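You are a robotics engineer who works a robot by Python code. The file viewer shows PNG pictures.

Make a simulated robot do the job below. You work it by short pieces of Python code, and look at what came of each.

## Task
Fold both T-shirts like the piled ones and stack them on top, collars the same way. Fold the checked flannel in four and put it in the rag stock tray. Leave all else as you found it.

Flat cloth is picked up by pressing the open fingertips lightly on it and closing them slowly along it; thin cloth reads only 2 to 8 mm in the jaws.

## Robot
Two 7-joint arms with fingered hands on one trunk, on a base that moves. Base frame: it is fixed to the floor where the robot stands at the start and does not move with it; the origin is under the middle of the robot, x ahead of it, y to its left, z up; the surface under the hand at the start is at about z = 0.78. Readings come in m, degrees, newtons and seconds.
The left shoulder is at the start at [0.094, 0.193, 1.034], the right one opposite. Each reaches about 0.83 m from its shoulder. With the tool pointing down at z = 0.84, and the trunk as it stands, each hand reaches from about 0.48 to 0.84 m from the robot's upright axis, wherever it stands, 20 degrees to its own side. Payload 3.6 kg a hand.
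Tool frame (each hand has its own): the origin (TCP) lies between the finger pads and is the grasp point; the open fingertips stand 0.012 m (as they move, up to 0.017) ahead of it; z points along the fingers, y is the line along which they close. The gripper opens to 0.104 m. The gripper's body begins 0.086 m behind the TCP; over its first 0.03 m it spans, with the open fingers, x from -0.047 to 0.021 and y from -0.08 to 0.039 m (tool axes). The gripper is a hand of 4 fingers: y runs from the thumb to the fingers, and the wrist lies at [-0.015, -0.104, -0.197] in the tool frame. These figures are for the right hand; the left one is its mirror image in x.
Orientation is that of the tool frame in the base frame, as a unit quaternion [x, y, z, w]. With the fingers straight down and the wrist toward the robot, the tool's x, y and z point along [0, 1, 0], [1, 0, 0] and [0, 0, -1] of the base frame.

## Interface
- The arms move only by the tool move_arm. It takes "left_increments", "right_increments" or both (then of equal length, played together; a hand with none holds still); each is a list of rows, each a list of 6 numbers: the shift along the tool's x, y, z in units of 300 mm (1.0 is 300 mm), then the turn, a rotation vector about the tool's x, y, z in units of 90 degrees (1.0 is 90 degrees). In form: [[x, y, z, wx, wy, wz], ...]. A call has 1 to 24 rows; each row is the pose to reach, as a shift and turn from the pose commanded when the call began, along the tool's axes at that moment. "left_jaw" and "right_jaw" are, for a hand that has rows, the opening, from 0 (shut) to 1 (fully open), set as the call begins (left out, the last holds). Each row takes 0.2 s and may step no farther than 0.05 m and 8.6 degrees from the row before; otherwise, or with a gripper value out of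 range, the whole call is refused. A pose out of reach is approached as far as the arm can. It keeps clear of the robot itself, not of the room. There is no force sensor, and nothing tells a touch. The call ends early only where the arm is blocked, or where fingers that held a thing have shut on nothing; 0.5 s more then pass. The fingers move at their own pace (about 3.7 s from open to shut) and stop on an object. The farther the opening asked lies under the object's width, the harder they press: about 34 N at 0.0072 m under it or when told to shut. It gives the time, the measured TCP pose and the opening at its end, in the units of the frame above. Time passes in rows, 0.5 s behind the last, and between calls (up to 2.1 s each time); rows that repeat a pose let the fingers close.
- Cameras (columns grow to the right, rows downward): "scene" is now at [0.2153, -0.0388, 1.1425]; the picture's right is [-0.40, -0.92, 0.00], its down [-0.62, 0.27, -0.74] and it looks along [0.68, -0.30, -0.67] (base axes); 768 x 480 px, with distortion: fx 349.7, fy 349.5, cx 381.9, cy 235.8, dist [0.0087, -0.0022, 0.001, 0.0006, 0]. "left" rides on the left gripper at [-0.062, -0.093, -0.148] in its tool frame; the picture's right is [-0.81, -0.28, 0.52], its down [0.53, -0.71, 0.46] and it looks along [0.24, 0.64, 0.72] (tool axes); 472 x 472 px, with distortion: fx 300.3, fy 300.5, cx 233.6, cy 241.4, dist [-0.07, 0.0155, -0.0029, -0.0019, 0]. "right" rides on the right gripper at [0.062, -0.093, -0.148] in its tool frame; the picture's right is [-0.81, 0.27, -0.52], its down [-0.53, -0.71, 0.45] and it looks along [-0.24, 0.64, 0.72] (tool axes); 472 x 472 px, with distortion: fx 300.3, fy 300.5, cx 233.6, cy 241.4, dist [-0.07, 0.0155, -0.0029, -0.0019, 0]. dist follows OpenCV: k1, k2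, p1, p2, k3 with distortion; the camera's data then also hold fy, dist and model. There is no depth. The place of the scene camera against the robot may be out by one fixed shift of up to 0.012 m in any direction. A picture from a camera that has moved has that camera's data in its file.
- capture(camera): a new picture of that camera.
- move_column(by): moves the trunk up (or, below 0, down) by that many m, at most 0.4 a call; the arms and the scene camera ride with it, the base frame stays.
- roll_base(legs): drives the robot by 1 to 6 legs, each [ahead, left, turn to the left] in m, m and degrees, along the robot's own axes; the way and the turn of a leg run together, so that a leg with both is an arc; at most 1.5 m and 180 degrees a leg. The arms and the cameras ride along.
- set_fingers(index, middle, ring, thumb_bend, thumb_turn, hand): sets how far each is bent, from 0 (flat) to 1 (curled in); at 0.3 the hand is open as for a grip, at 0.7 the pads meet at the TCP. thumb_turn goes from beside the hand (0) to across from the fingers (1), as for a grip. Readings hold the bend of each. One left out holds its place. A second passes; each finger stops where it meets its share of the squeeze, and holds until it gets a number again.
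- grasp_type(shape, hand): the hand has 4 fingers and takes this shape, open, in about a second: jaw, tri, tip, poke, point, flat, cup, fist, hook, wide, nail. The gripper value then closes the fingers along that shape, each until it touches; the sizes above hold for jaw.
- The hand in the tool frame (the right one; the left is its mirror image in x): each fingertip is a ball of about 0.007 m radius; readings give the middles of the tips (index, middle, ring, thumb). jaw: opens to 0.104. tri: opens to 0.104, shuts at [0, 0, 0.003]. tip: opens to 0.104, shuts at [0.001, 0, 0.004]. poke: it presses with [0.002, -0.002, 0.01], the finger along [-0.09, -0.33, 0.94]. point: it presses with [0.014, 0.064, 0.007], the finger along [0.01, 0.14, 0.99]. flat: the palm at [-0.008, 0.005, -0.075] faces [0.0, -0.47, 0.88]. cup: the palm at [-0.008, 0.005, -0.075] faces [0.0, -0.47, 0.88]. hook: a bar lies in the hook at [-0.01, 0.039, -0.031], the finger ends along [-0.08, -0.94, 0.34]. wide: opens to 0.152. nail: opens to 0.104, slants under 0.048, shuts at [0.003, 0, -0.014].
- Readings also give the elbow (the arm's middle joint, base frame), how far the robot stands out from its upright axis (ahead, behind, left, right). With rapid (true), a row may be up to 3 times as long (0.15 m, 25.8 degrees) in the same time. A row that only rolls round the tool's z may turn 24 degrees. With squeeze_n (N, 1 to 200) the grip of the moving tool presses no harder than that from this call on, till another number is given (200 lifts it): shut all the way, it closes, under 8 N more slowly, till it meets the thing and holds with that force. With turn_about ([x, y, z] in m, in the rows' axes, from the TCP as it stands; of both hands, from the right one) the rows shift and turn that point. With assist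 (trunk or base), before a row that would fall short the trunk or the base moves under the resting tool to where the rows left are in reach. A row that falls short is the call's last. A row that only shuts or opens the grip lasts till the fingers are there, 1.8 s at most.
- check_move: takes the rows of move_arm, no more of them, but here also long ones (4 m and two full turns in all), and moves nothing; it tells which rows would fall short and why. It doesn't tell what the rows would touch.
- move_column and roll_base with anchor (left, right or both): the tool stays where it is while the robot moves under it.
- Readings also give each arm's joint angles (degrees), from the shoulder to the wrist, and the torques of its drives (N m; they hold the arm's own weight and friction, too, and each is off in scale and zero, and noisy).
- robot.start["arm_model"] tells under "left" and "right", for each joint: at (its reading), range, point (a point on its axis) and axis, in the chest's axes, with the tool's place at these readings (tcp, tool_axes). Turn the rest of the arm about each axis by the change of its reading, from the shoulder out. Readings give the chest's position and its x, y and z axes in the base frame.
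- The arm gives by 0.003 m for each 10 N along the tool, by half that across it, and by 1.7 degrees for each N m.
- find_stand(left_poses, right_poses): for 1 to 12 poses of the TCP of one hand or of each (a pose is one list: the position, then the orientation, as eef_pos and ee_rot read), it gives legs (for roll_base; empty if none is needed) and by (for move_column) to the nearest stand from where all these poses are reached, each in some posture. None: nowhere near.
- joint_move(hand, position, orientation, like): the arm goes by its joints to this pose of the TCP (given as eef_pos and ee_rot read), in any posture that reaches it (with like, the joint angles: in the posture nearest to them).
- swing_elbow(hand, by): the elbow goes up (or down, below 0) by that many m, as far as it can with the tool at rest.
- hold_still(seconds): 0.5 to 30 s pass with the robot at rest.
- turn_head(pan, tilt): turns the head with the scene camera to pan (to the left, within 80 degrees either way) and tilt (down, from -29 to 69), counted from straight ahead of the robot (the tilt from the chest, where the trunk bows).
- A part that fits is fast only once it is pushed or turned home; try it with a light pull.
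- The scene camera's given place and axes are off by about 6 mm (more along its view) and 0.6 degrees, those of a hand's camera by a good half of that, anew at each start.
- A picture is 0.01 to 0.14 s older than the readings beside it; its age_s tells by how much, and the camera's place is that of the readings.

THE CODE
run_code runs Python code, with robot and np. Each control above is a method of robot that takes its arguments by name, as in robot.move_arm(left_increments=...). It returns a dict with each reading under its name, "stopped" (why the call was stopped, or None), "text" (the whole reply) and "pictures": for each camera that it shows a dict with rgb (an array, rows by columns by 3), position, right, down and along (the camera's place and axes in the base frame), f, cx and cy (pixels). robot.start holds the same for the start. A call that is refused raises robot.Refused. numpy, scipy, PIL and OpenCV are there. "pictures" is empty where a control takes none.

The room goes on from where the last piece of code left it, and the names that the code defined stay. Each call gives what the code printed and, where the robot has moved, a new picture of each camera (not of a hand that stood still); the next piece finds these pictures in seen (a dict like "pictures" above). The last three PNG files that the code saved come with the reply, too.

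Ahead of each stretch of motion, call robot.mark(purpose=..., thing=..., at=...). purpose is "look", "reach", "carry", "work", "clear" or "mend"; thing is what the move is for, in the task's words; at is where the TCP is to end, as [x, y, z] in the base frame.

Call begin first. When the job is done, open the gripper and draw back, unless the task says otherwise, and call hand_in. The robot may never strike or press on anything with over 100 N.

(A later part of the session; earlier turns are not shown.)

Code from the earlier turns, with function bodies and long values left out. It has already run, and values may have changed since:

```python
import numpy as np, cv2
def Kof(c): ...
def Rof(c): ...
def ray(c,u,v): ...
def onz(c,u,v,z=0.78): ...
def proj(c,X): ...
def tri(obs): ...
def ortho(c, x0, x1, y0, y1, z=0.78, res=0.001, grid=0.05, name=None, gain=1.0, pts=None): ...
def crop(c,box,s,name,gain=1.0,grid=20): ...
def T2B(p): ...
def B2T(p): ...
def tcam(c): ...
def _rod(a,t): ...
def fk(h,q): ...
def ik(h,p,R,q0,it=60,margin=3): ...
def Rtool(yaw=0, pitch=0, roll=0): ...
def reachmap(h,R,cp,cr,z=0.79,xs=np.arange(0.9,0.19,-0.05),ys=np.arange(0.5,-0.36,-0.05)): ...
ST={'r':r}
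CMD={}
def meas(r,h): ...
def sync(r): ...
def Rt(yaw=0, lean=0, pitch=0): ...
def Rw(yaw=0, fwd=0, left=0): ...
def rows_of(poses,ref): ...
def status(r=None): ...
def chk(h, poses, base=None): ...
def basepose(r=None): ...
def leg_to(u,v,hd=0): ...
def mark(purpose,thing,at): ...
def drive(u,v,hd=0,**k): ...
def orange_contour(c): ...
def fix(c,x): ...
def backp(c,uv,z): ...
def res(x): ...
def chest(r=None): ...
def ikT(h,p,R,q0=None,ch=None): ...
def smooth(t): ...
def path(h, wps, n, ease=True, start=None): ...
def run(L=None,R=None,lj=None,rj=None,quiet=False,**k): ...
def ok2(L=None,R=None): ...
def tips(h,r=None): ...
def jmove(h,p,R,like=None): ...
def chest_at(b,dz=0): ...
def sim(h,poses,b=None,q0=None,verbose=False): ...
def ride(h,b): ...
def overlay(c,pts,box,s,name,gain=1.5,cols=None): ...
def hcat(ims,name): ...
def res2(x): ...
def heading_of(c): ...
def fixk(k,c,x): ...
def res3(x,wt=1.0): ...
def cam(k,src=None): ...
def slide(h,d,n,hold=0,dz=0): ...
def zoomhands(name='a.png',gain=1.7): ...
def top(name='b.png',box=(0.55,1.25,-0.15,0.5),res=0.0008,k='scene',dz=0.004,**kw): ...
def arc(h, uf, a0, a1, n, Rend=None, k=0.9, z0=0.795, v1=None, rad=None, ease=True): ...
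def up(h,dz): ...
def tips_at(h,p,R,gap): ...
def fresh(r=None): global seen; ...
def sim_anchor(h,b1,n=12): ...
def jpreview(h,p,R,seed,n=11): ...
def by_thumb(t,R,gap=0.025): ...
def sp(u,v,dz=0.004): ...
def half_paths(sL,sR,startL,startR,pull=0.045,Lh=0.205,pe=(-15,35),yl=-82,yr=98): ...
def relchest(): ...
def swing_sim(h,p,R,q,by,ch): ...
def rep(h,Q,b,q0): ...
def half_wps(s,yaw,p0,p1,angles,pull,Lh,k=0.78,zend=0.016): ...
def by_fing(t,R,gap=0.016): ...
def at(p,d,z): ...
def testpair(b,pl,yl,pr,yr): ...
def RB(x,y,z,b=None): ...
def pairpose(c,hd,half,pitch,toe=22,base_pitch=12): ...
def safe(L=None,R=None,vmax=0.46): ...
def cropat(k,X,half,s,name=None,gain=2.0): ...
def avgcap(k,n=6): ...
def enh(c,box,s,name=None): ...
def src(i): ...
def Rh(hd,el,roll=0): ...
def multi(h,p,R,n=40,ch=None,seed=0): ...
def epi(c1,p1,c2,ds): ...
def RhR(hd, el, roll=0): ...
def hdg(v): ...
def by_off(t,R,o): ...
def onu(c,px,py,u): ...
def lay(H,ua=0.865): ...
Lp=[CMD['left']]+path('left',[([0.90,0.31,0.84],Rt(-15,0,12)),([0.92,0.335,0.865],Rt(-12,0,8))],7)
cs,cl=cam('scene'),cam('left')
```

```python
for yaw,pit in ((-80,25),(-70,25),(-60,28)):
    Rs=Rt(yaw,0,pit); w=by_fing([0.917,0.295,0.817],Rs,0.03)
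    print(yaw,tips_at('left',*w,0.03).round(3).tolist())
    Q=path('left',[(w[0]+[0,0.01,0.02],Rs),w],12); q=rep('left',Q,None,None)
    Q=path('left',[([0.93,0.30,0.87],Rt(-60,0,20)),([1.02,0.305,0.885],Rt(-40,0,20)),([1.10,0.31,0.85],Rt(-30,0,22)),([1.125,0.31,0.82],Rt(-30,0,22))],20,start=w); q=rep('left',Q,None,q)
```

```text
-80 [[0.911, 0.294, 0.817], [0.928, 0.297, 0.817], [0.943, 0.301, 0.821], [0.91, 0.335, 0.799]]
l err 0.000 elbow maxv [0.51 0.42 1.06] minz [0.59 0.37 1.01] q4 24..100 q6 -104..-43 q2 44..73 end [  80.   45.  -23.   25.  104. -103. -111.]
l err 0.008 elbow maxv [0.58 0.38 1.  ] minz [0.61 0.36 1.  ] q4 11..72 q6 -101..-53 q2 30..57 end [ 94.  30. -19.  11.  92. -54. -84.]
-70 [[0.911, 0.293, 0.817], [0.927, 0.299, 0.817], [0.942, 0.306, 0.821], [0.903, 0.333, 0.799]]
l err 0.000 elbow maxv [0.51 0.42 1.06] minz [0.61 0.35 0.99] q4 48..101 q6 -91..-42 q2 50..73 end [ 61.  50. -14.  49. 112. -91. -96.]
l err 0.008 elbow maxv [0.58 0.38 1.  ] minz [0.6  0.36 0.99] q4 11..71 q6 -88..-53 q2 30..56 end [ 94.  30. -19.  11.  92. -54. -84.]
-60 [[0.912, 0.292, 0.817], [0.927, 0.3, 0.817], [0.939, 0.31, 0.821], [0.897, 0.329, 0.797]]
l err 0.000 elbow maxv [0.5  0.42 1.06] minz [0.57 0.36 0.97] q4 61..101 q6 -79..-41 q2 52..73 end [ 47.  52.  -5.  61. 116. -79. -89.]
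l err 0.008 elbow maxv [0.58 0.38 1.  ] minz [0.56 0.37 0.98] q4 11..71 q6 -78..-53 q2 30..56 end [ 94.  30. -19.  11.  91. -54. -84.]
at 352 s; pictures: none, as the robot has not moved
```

```python
Rs=Rt(-72,0,25); F=np.array([0.924,0.297,0.8165]); w=by_fing(F,Rs,0.0325); print(tips_at('left',*w,0.0325).round(3))
Lp=path('left',[(w[0]+[0,0.006,0.025],Rs),w],14)
mark('mend','teal T-shirt, far sleeve',w[0])
if safe(Lp):
    run(Lp)
    fresh(); a=enh(avgcap('left',3),(160,220,320,380),5); b=enh(avgcap('scene',3),(235,215,335,295),9); hcat([a,b],'a.png')
```

```text
[[0.918 0.295 0.816]
 [0.934 0.3   0.816]
 [0.949 0.307 0.82 ]
 [0.911 0.337 0.798]]
t 355.0 stopped None base [ 0.4024 -0.0748] -0.3 chest z 1.1587
left [0.9175 0.3188 0.8105] err [0.0005 0.0002 0.0002] ang 0.3 gap 0.0325 elbow [0.63 0.34 1.  ] q [67.7, 47.7, -14.3, 40.1, 107.4, -95.0, -100.1]
right [ 1.0474 -0.0367  0.8216] err [0.0003 0.0002 0.    ] ang 0.0 gap 0.0 elbow [ 0.72 -0.3   0.96] q [79.4, 10.2, -60.7, 80.7, 7.8, -66.3, 53.4]
at 355 s; pictures: scene, left, a.png
```

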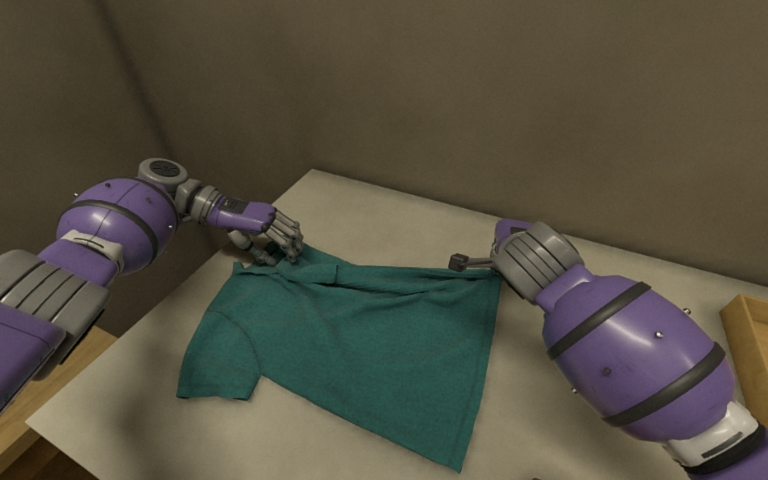

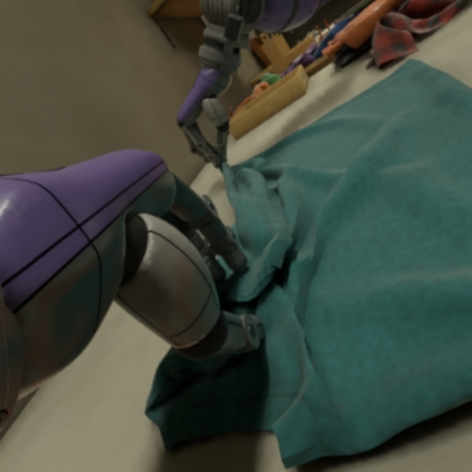

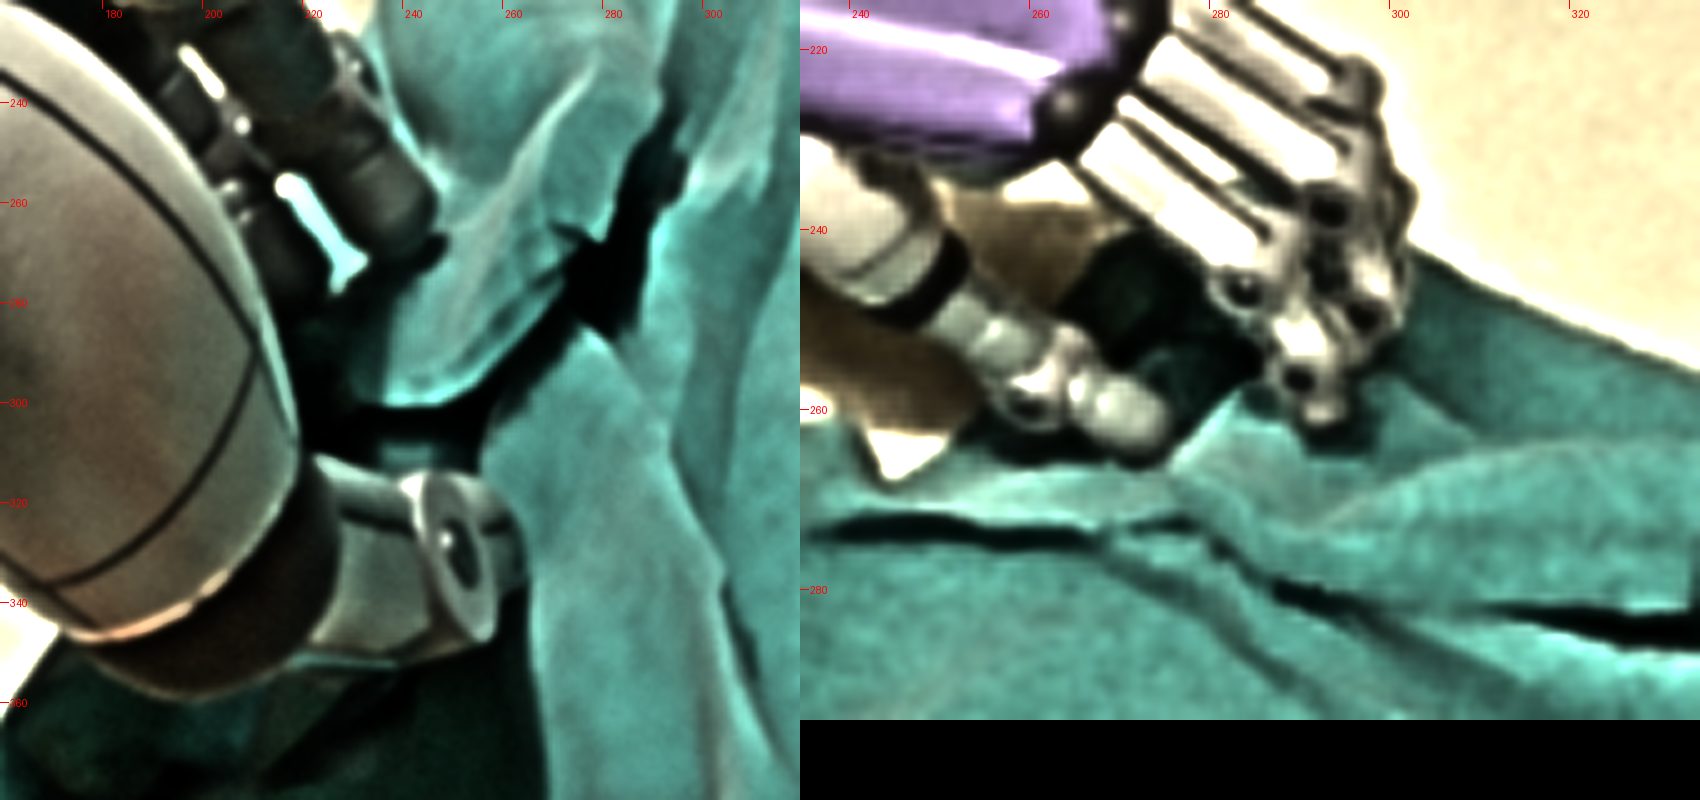

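```python
w2=by_fing(F+[0.002,0.003,0.0],Rs,0.004)
mark('mend','teal T-shirt, pinch the far sleeve',w2[0])
run(path('left',[w2],4,ease=False)+[w2]*2,lj=0,quiet=True)
Lp=path('left',[([0.935,0.305,0.865],Rt(-60,0,22))],6)
mark('mend','teal T-shirt, lay the far side out again',Lp[-1][0])
if safe(Lp): run(Lp)
```

```text
t 358.4 stopped None base [ 0.4023 -0.0748] -0.3 chest z 1.1591
left [0.9356 0.305  0.865 ] err [0.0006 0.     0.    ] ang 0.2 gap 0.0 elbow [0.59 0.37 1.  ] q [56.9, 54.7, -9.9, 66.3, 109.9, -78.9, -76.7]
right [ 1.0475 -0.0368  0.8215] err [ 0.0003  0.0001 -0.0001] ang 0.0 gap 0.0 elbow [ 0.72 -0.3   0.96] q [79.4, 10.2, -60.7, 80.6, 7.7, -66.2, 53.4]
at 358 s; pictures: scene, left
```

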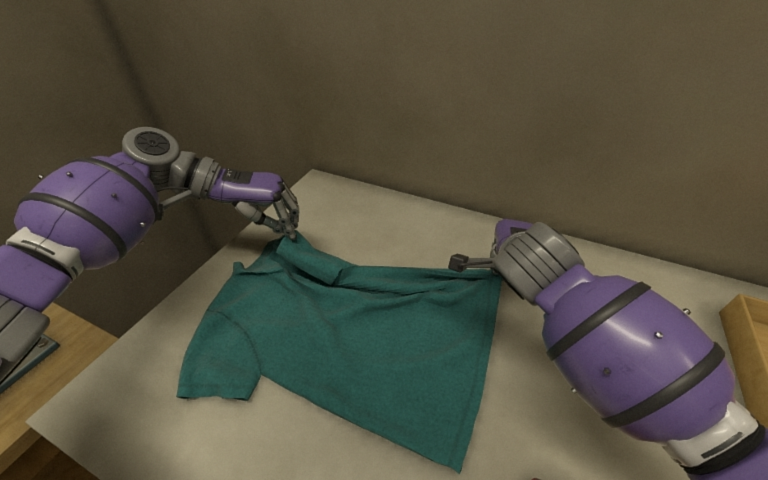

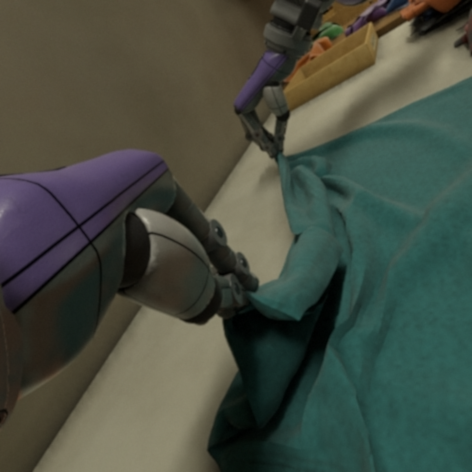

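```python
Lp=path('left',[([0.99,0.31,0.905],Rt(-35,0,20)),([1.08,0.315,0.89],Rt(-15,0,20)),([1.13,0.317,0.845],Rt(-10,0,24))],16)
Rp=path('right',[([1.055,-0.042,0.822],Rt(8,0,14))],16)
rep('left',Lp,None,None)
mark('mend','teal T-shirt, lay the far side out again',Lp[-1][0])
if safe(Lp,Rp): run(Lp,Rp)
fresh(); top('a.png',box=(0.58,1.23,-0.12,0.47),res=0.0006,dz=0.008)
```

```text
l err 0.000 elbow maxv [0.57 0.38 1.01] minz [0.68 0.3  0.99] q4 51..80 q6 -77..-35 q2 38..58 end [ 75.  38. -24.  52.  71. -36. -32.]
t 362.1 stopped None base [ 0.4024 -0.0748] -0.3 chest z 1.1591
left [1.1301 0.3169 0.8448] err [ 0.0001 -0.0001 -0.0002] ang 0.2 gap 0.0 elbow [0.68 0.3  0.99] q [75.0, 37.8, -22.0, 51.6, 69.6, -36.4, -32.0]
right [ 1.0555 -0.0422  0.8216] err [ 0.0005 -0.0002 -0.0004] ang 0.3 gap 0.0 elbow [ 0.73 -0.3   0.96] q [79.9, 10.3, -60.2, 79.0, 8.5, -64.9, 52.4]
at 362 s; pictures: scene, right, left, a.png
```

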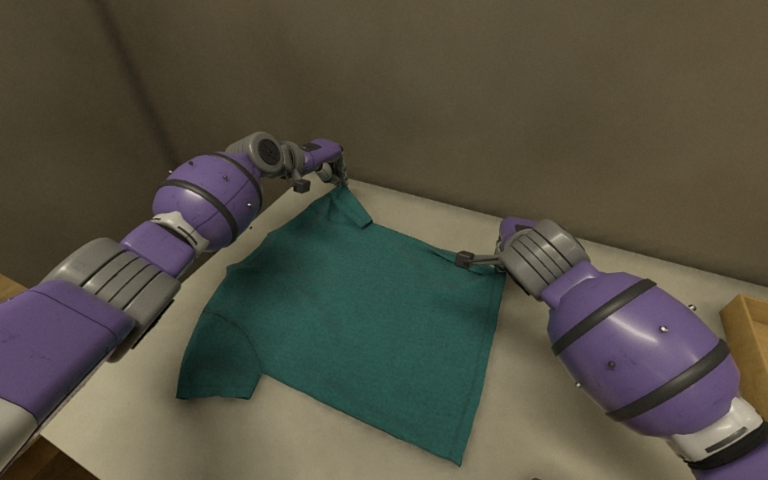

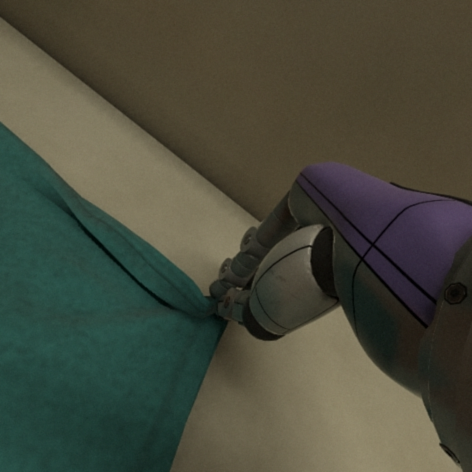

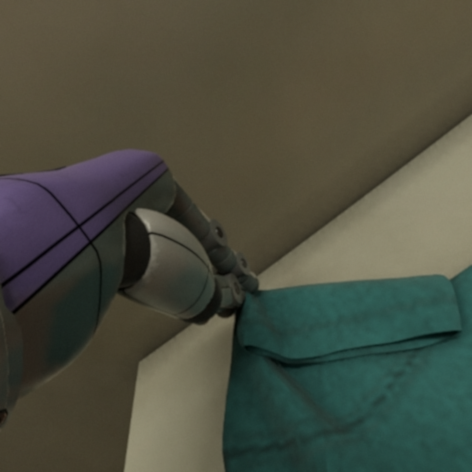

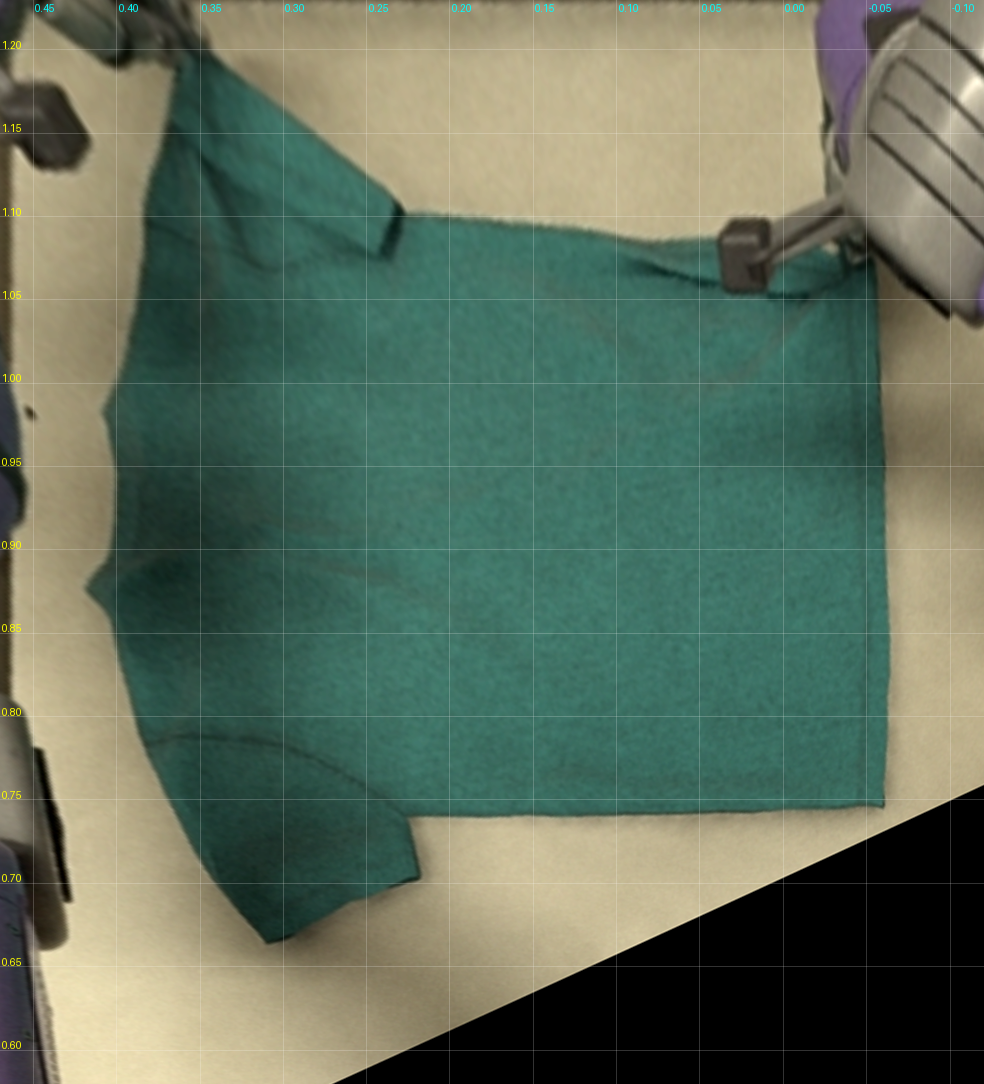

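```python
Lp=path('left',[([1.085,0.317,0.878],Rt(-15,0,24)),([1.01,0.315,0.893],Rt(-28,0,25)),([0.93,0.312,0.875],Rt(-42,0,26)),([0.875,0.31,0.838],Rt(-52,0,26)),([0.882,0.31,0.806],Rt(-56,0,26))],20)
Rp=path('right',[([1.04,-0.043,0.838],Rt(8,0,20)),([1.015,-0.044,0.845],Rt(8,0,26)),([0.985,-0.045,0.838],Rt(8,0,32)),([0.966,-0.046,0.822],Rt(8,0,35)),([0.96,-0.046,0.806],Rt(8,0,35))],20)
rep('left',Lp,None,None); rep('right',Rp,None,None)
mark('work','teal T-shirt, fold the far side in',Lp[-1][0])
if safe(Lp,Rp): run(Lp,Rp)
fresh(); top('a.png',box=(0.58,1.15,-0.12,0.47),res=0.0006,dz=0.008)
```

```text
l err 0.000 elbow maxv [0.51 0.39 0.99] minz [0.52 0.37 0.97] q4 54..85 q6 -71..-37 q2 39..58 end [ 34.  54.   3.  73. 116. -72. -84.]
r err 0.000 elbow maxv [ 0.72 -0.3   0.96] minz [ 0.64 -0.35  0.9 ] q4 80..105 q6 -67..-64 q2 10..20 end [ 61.  20. -67. 104. -30. -64.  73.]
right LOW ELBOW [ 0.6413 -0.3498  0.8963]
at 362 s; pictures: scene, a.png
```

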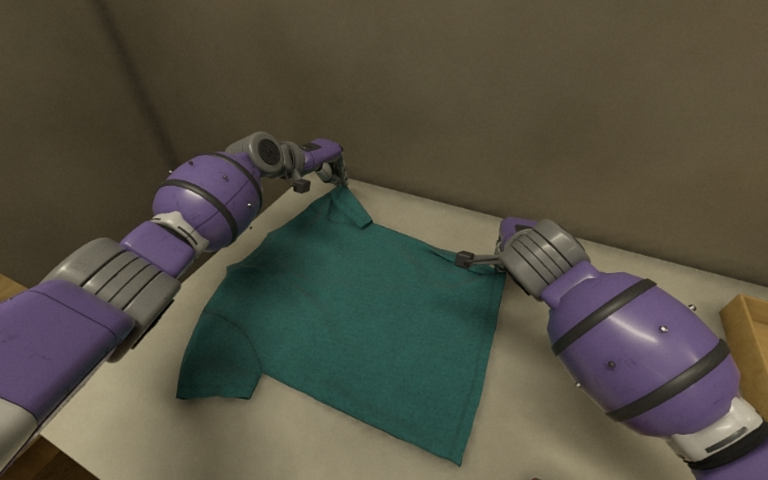

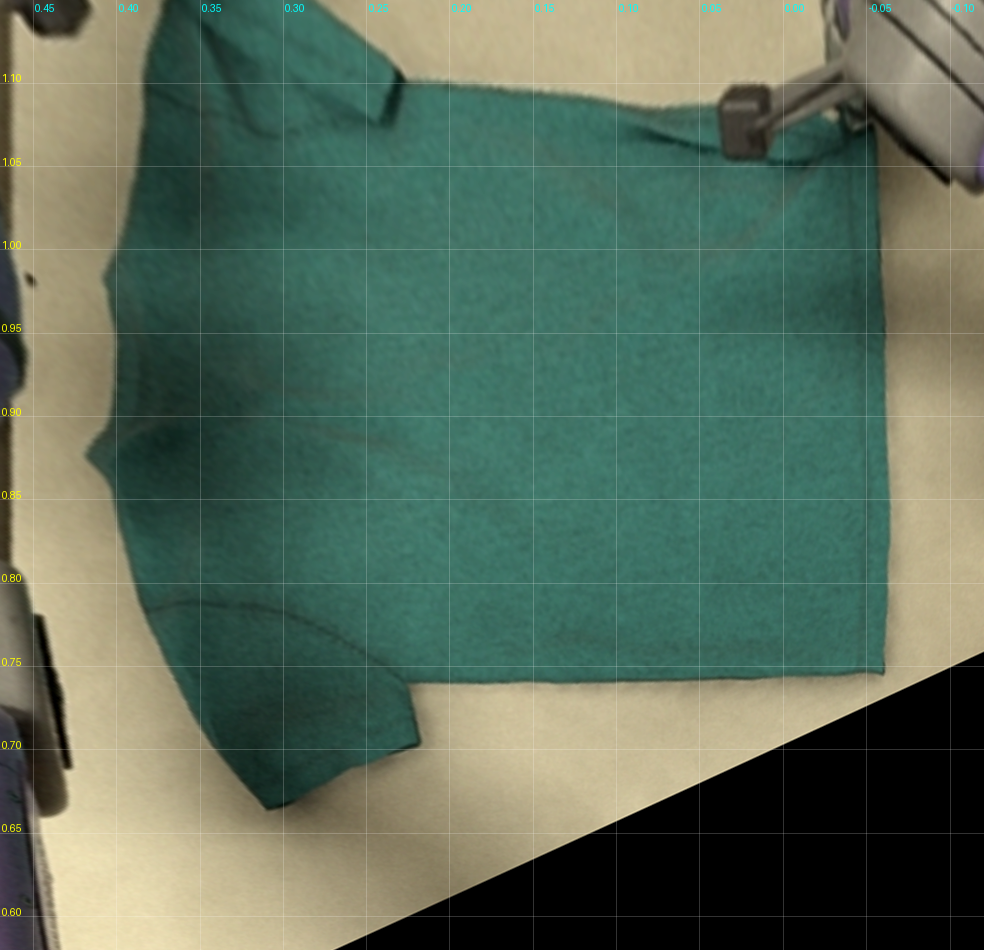

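```python
Rp=path('right',[([1.04,-0.043,0.838],Rt(8,0,18)),([1.015,-0.044,0.845],Rt(8,0,22)),([0.985,-0.045,0.838],Rt(8,0,25)),([0.966,-0.046,0.822],Rt(8,0,26)),([0.96,-0.046,0.806],Rt(8,0,25))],20)
rep('right',Rp,None,None)
mark('work','teal T-shirt, fold the far side in',Lp[-1][0])
if safe(Lp,Rp): run(Lp,Rp)
fresh(); top('a.png',box=(0.58,1.15,-0.12,0.47),res=0.0006,dz=0.008)
```

```text
r err 0.000 elbow maxv [ 0.72 -0.3   0.96] minz [ 0.66 -0.35  0.91] q4 80..105 q6 -71..-65 q2 10..19 end [ 65.  19. -66. 104. -14. -70.  65.]
t 366.6 stopped None base [ 0.4023 -0.0748] -0.3 chest z 1.1588
left [0.8822 0.3094 0.8061] err [ 0.0002 -0.0006  0.0001] ang 0.2 gap 0.0 elbow [0.52 0.37 0.97] q [34.3, 53.8, 2.9, 73.3, 115.9, -71.6, -84.0]
right [ 0.9602 -0.0458  0.8063] err [0.0002 0.0002 0.0003] ang 0.3 gap 0.0 elbow [ 0.66 -0.35  0.91] q [65.2, 19.5, -65.7, 104.3, -14.2, -69.7, 65.6]
at 367 s; pictures: scene, right, left, a.png
```

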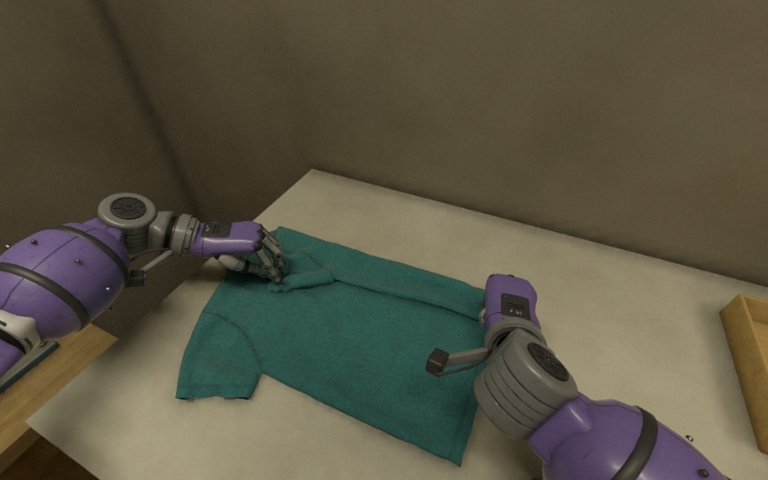

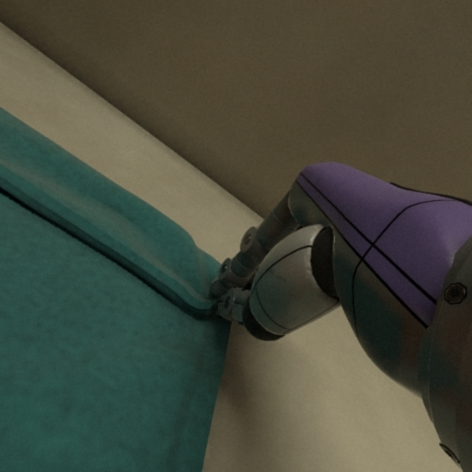

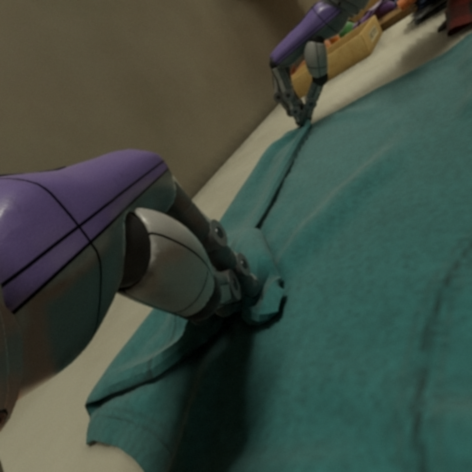

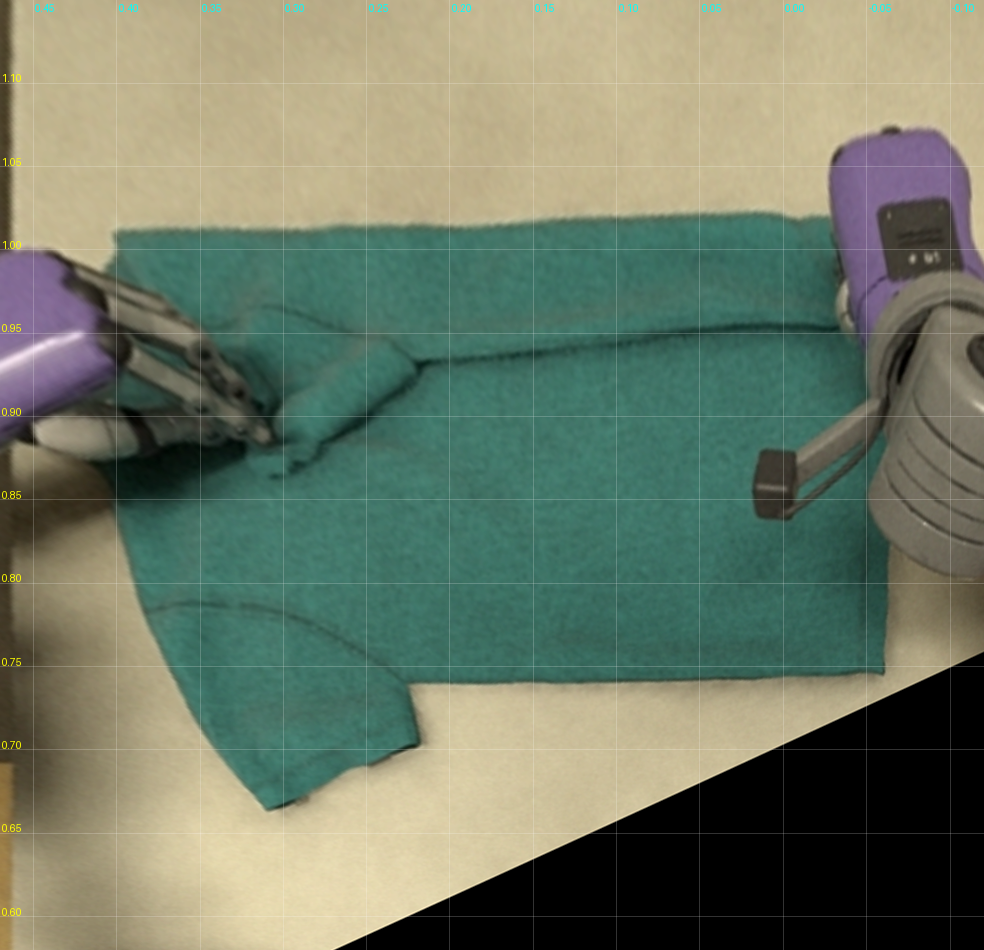

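```python
mark('clear','teal T-shirt, let go of the far side',[0.86,0.34,0.87])
Lp=path('left',[([0.879,0.318,0.805],Rt(-56,0,22))],4); Rp=path('right',[([0.951,-0.047,0.804],Rt(8,0,20))],4)
r=run(Lp,Rp,0.2,0.2)
if min(r['left_finger_gap'],r['right_finger_gap'])>0.015:
    Lp=path('left',[([0.868,0.335,0.808],Rt(-52,0,16)),([0.858,0.345,0.83],Rt(-42,0,12)),([0.84,0.335,0.875],Rt(-25,0,8))],9)
    Rp=path('right',[([0.93,-0.048,0.803],Rt(8,0,13)),([0.912,-0.05,0.812],Rt(10,0,10)),([0.895,-0.055,0.87],Rt(16,0,8))],9)
    if safe(Lp,Rp): run(Lp,Rp)
fresh(); top('a.png',box=(0.58,1.15,-0.12,0.47),res=0.0006,dz=0.006)
```

```text
t 367.8 stopped None base [ 0.4024 -0.0748] -0.3 chest z 1.1588
left [0.8793 0.3181 0.805 ] err [0.0003 0.0001 0.    ] ang 0.3 gap 0.022 elbow [0.52 0.38 0.98] q [35.0, 55.9, 1.3, 74.1, 113.5, -71.5, -81.4]
right [ 0.9506 -0.0465  0.8035] err [-0.0004  0.0005 -0.0005] ang 0.4 gap 0.0223 elbow [ 0.67 -0.34  0.91] q [66.1, 19.0, -64.7, 105.2, -7.9, -73.5, 62.3]
t 370.1 stopped None base [ 0.4023 -0.0748] -0.3 chest z 1.1589
left [0.8401 0.3349 0.8751] err [ 0.0001 -0.0001  0.0001] ang 0.2 gap 0.0217 elbow [0.44 0.41 1.05] q [-6.5, 68.2, 33.9, 110.4, 88.3, -49.6, -22.8]
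right [ 0.8949 -0.0547  0.8702] err [-0.0001  0.0003  0.0002] ang 0.2 gap 0.0223 elbow [ 0.69 -0.36  0.94] q [72.3, 21.5, -58.9, 119.7, 15.3, -90.4, 51.4]
at 370 s; pictures: scene, right, left, a.png
```

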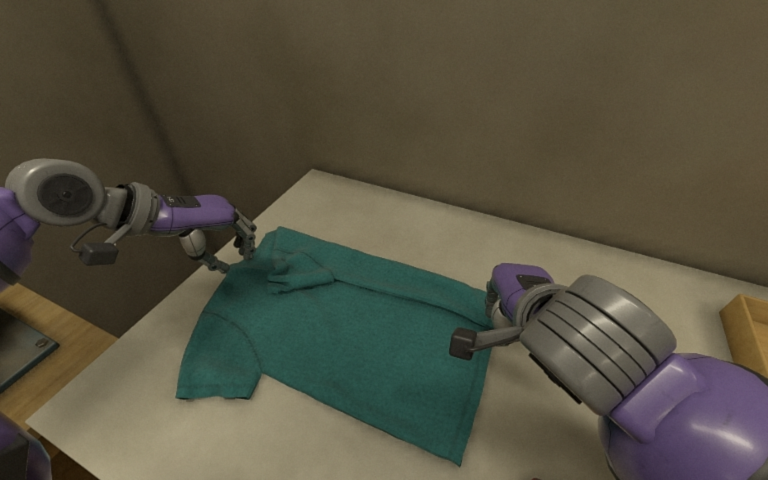

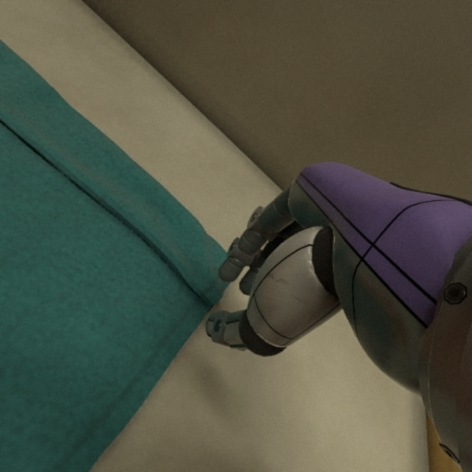

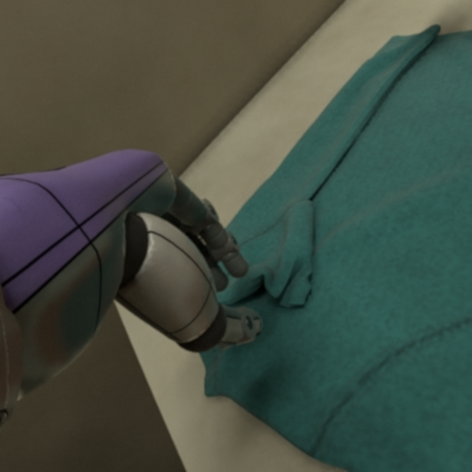

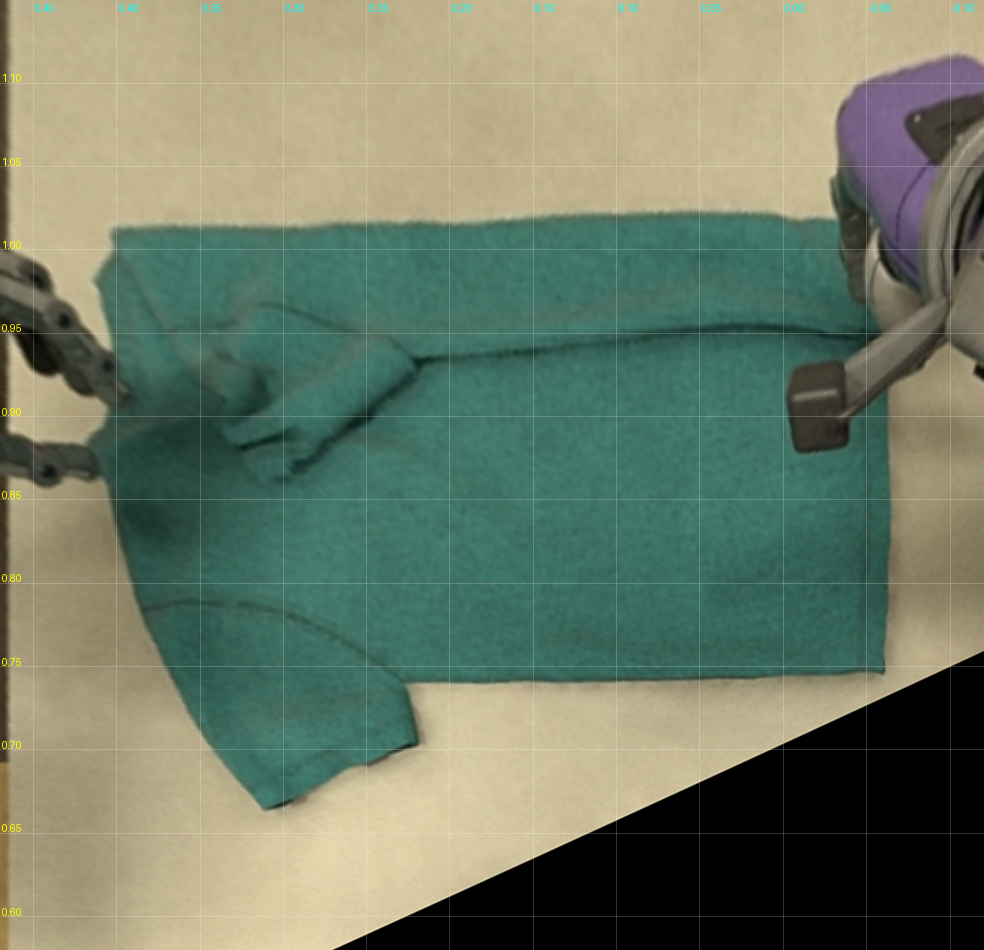

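```python
b4=(0.225,-0.075,0)
qL=sim_anchor('left',b4); qR=sim_anchor('right',b4)
tL=np.array([0.676,0.297,0.7885]); tR=np.array([0.752,-0.054,0.7885])
RnL,RnR=Rt(23),Rt(45)
gL=by_thumb(tL,RnL); gR=by_thumb(tR,RnR); print(gL[0],gR[0])
Lp=path('left',[([0.76,0.32,0.86],Rt(5,0,2)),(gL[0]+[0,0,0.028],RnL)],14); Rp=path('right',[(gR[0]+[0,0,0.028],RnR)],14)
rep('left',Lp,b4,qL); rep('right',Rp,b4,qR)
```

```text
left anchor err 0.0002 elbow max v [0.45 0.43 1.12] min z 1.05 [-44. 119.  44.  70. 151. -27. -55.]
right anchor err 0.0 elbow max v [ 0.57 -0.3   1.  ] min z 0.94 [ 87.  11. -55.  75.  26. -67.  35.]
[0.6939 0.3046 0.7915] [ 0.7658 -0.0402  0.7915]
l err 0.031 elbow maxv [0.46 0.38 1.19] minz [0.46 0.38 1.18] q4 71..115 q6 -24..27 q2 118..144 end [-20. 144. -17. 115. 161.  28.  -0.]
r err 0.000 elbow maxv [ 0.57 -0.31  0.99] minz [ 0.54 -0.36  0.97] q4 76..94 q6 -67..-66 q2 11..20 end [ 79.  21. -60.  95.  44. -68.  15.]
at 370 s; pictures: none, as the robot has not moved
```

```python
b4=(0.21,-0.085,0)
for h,g,W in (('left',gL,[([0.61,0.265,0.80],Rt(30)),([0.72,0.27,0.885],Rt(18,0,-10)),([0.87,0.28,0.814],Rt(0,0,-20))]),('right',gR,[([0.72,-0.07,0.80],Rt(48)),([0.745,-0.07,0.82],Rw(48,-20)),([0.79,-0.065,0.81],Rw(48,-35))])):
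    st=ride(h,b4); print(st[0])
    Q=path(h,[(g[0]+[0,0,0.028],g[1]),g],12,start=st); q=rep(h,Q,b4,None)
    rep(h,path(h,W,24,start=g),b4,q)
```

```text
[0.6456 0.3271 0.875 ]
l err 0.000 elbow maxv [0.31 0.42 1.13] minz [0.25 0.4  1.06] q4 110..115 q6 -48..-36 q2 69..111 end [-34. 112.  25. 111.  32. -42. 100.]
l err 0.012 elbow maxv [0.35 0.41 1.16] minz [0.55 0.27 1.12] q4 39..131 q6 -62..-42 q2 100..144 end [-63. 144.  62.  40. 111. -52.   1.]
[ 0.7026 -0.0626  0.87  ]
r err 0.000 elbow maxv [ 0.52 -0.35  0.96] minz [ 0.5  -0.37  0.94] q4 87..117 q6 -88..-62 q2 17..20 end [ 79.  18. -61.  87.  43. -63.  13.]
r err 0.000 elbow maxv [ 0.58 -0.23  1.07] minz [ 0.51 -0.39  0.96] q4 16..101 q6 -81..-63 q2 -5..26 end [101.  -6. -55.  17.  78. -81. -24.]
at 370 s; pictures: none, as the robot has not moved
```

```python
b4=(0.225,-0.08,0)
mark('reach','teal T-shirt, near cuff and hem corner',gL[0]+[0,0,0.03])
r=drive(*b4)
pre=(gL[0]+[0,0,0.035],RnL)
q1=jpreview('left',*pre,[60,50,-25,100,55,-65,30])
Q=path('left',[gL,([0.61,0.265,0.80],Rt(30)),([0.72,0.27,0.885],Rt(18,0,-10)),([0.87,0.28,0.814],Rt(0,0,-20))],30,start=pre); rep('left',Q,None,q1)
```

```text
t 371.9 stopped None base [ 0.2234 -0.0757] 0.6 chest z 1.1589
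left [0.6571 0.333  0.8754] err [0. 0. 0.] ang 0.0 gap 0.0217 elbow [0.25 0.41 1.05] q [-6.5, 68.2, 33.9, 110.4, 88.3, -49.6, -23.0]
right [ 0.715  -0.0562  0.8701] err [0. 0. 0.] ang 0.0 gap 0.0223 elbow [ 0.51 -0.36  0.94] q [72.3, 21.5, -58.9, 119.7, 15.2, -90.3, 51.4]
target q [ 34.  70. -17. 118.  36. -69.  60.] err 0.0 elbow [0.33 0.4  1.04]
[0.657 0.333 0.875] [ 0.13 -0.06 -0.99] [0.25 0.41 1.05]
[0.656 0.325 0.863] [ 0.07 -0.06 -1.  ] [0.26 0.41 1.05]
[0.655 0.318 0.852] [ 0.01 -0.07 -1.  ] [0.27 0.41 1.05]
[0.656 0.313 0.843] [-0.03 -0.06 -1.  ] [0.28 0.41 1.04]
[0.658 0.309 0.835] [-0.06 -0.06 -1.  ] [0.29 0.41 1.04]
[0.661 0.306 0.829] [-0.09 -0.06 -0.99] [0.29 0.41 1.04]
[0.665 0.304 0.825] [-0.09 -0.05 -0.99] [0.3  0.41 1.04]
[0.67  0.303 0.822] [-0.09 -0.04 -1.  ] [0.31 0.41 1.04]
[0.677 0.303 0.822] [-0.07 -0.03 -1.  ] [0.32 0.41 1.04]
[0.685 0.303 0.823] [-0.04 -0.02 -1.  ] [0.32 0.4  1.04]
[0.694 0.305 0.826] [ 0.  0. -1.] [0.33 0.4  1.04]
l err 0.000 elbow maxv [0.31 0.41 1.06] minz [0.45 0.35 1.01] q4 39..134 q6 -89..-65 q2 30..75 end [ 92.  30. -38.  40.  48. -76.  -3.]
at 372 s; pictures: scene, right, left
```

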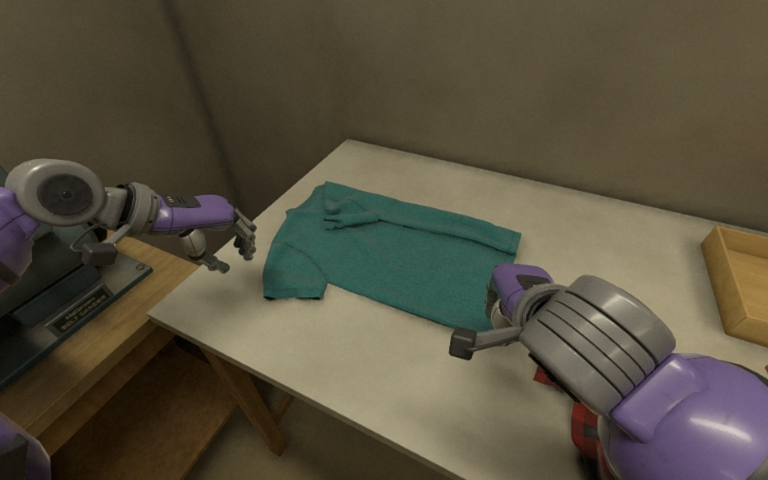

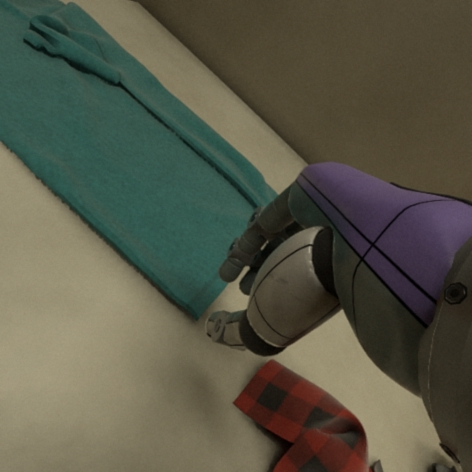

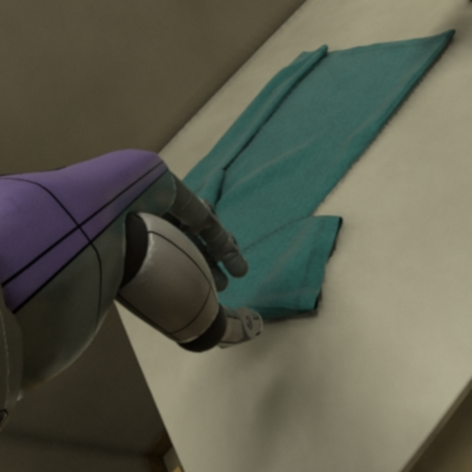

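```python
fresh()
hcat([top(None,(0.63,0.80,0.19,0.39),0.0004,'left',dz=0.004,pts=tips_at('left',*gL,0.025)),top(None,(0.63,0.80,0.19,0.39),0.0004,'scene',dz=0.004,pts=tips_at('left',*gL,0.025)),top(None,(0.70,0.87,-0.12,0.05),0.0004,'right',dz=0.004,pts=tips_at('right',*gR,0.025))],'a.png')
enh(avgcap('left',6),(220,190,370,350),6,'b.png')
```

```text
at 372 s; pictures: a.png, b.png
```

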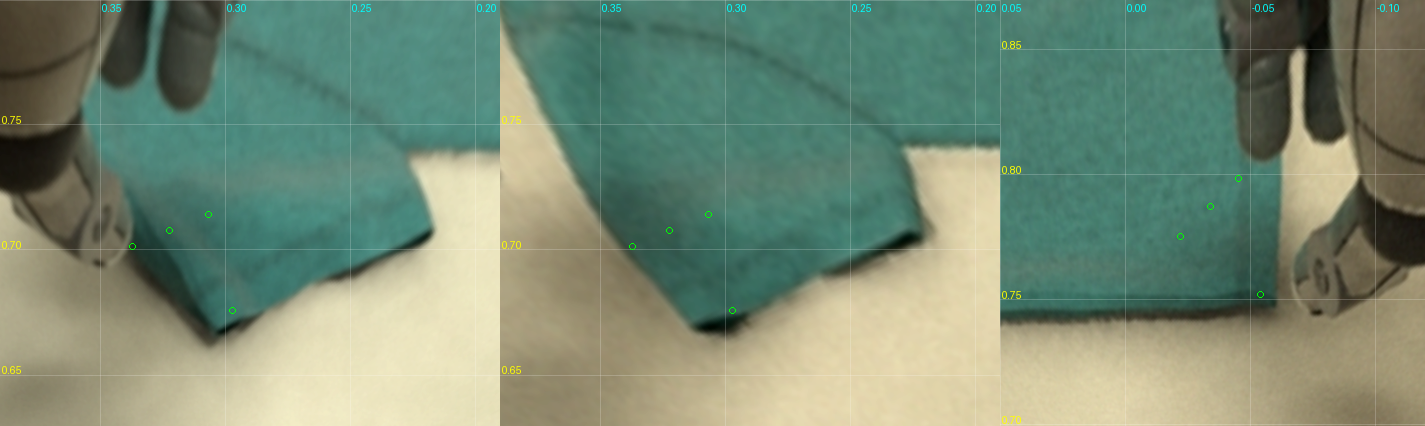

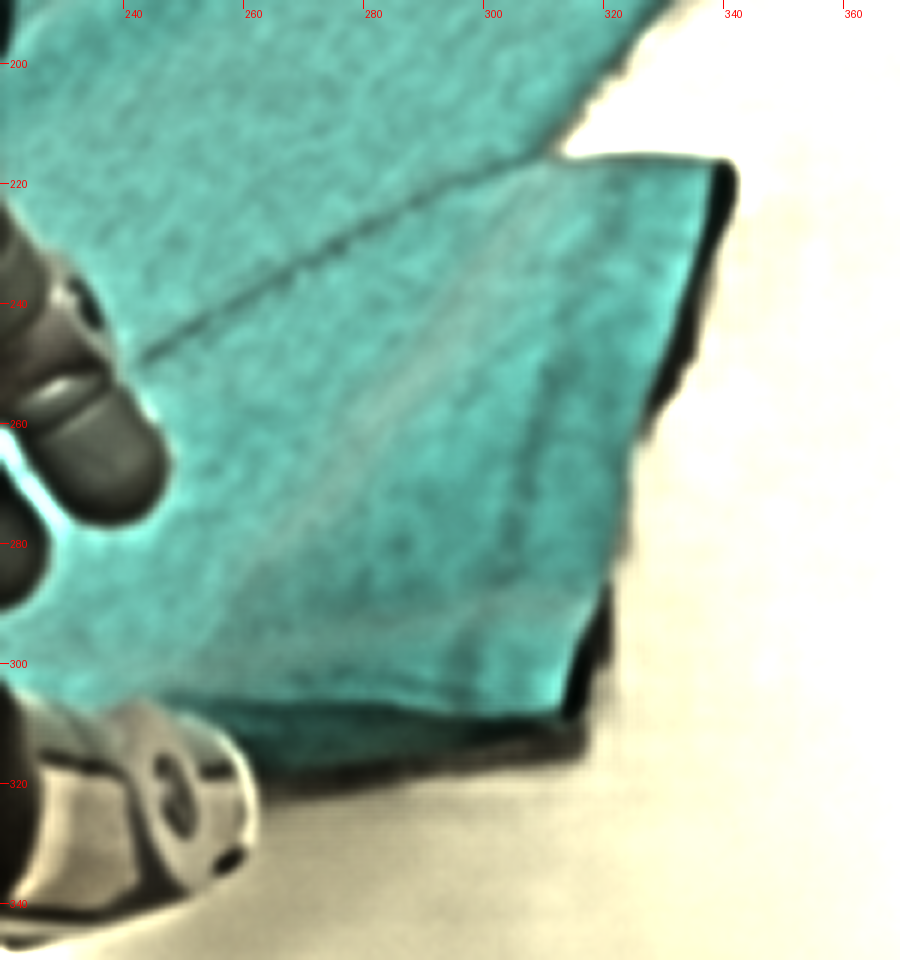

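```python
mark('reach','teal T-shirt, near cuff and hem corner',gL[0])
r=jmove('left',gL[0]+[0,0,0.045],RnL,q1)
Lp=path('left',[(gL[0]+[0,0,0.018],RnL),gL],10); Rp=path('right',[(gR[0]+[-0.003,-0.002,0.03],Rt(42,0,1)),gR],10)
if safe(Lp,Rp):
    run(Lp,Rp,0.25,0.25)
    mark('reach','teal T-shirt, pinch near cuff and hem corner',gL[0])
    run(slide('left',0.011,4,2),slide('right',0.011,4,2),0,0)
fresh(); hcat([enh(avgcap('left',3),(170,220,330,380),4),enh(avgcap('right',3),(140,220,300,380),4)],'a.png')
```

```text
t 374.0 stopped None base [ 0.223  -0.0756] 0.6 chest z 1.1593
left [0.6936 0.3046 0.8367] err [-0.0003 -0.      0.0002] ang 0.2 gap 0.0217 elbow [0.33 0.4  1.04] q [34.9, 70.0, -15.3, 118.4, 36.7, -71.0, 59.5]
right [ 0.7149 -0.0561  0.8698] err [-0.0001  0.0002 -0.0003] ang 0.0 gap 0.0223 elbow [ 0.51 -0.36  0.94] q [72.2, 21.5, -59.0, 119.6, 15.1, -90.3, 51.4]
t 376.5 stopped None base [ 0.2229 -0.0756] 0.6 chest z 1.1594
left [0.6935 0.3046 0.7934] err [-0.0004 -0.      0.0019] ang 0.2 gap 0.0255 elbow [0.33 0.39 1.01] q [32.7, 65.8, -17.8, 114.5, 30.9, -66.8, 59.3]
right [ 0.7655 -0.0401  0.793 ] err [-0.0003  0.0001  0.0015] ang 0.2 gap 0.027 elbow [ 0.53 -0.35  0.96] q [77.2, 20.2, -60.6, 91.7, 42.1, -64.4, 13.5]
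t 378.2 stopped None base [ 0.223  -0.0756] 0.6 chest z 1.1593
left [0.7036 0.3096 0.794 ] err [-0.0005  0.0007  0.0025] ang 0.2 gap 0.0 elbow [0.34 0.39 1.01] q [35.2, 64.6, -18.6, 112.0, 31.8, -66.8, 57.0]
right [ 0.7732 -0.0315  0.7943] err [-0.0004  0.0009  0.0028] ang 0.3 gap 0.0 elbow [ 0.53 -0.34  0.96] q [78.0, 18.4, -60.5, 89.2, 42.3, -63.8, 12.9]
at 379 s; pictures: scene, right, left, a.png
```

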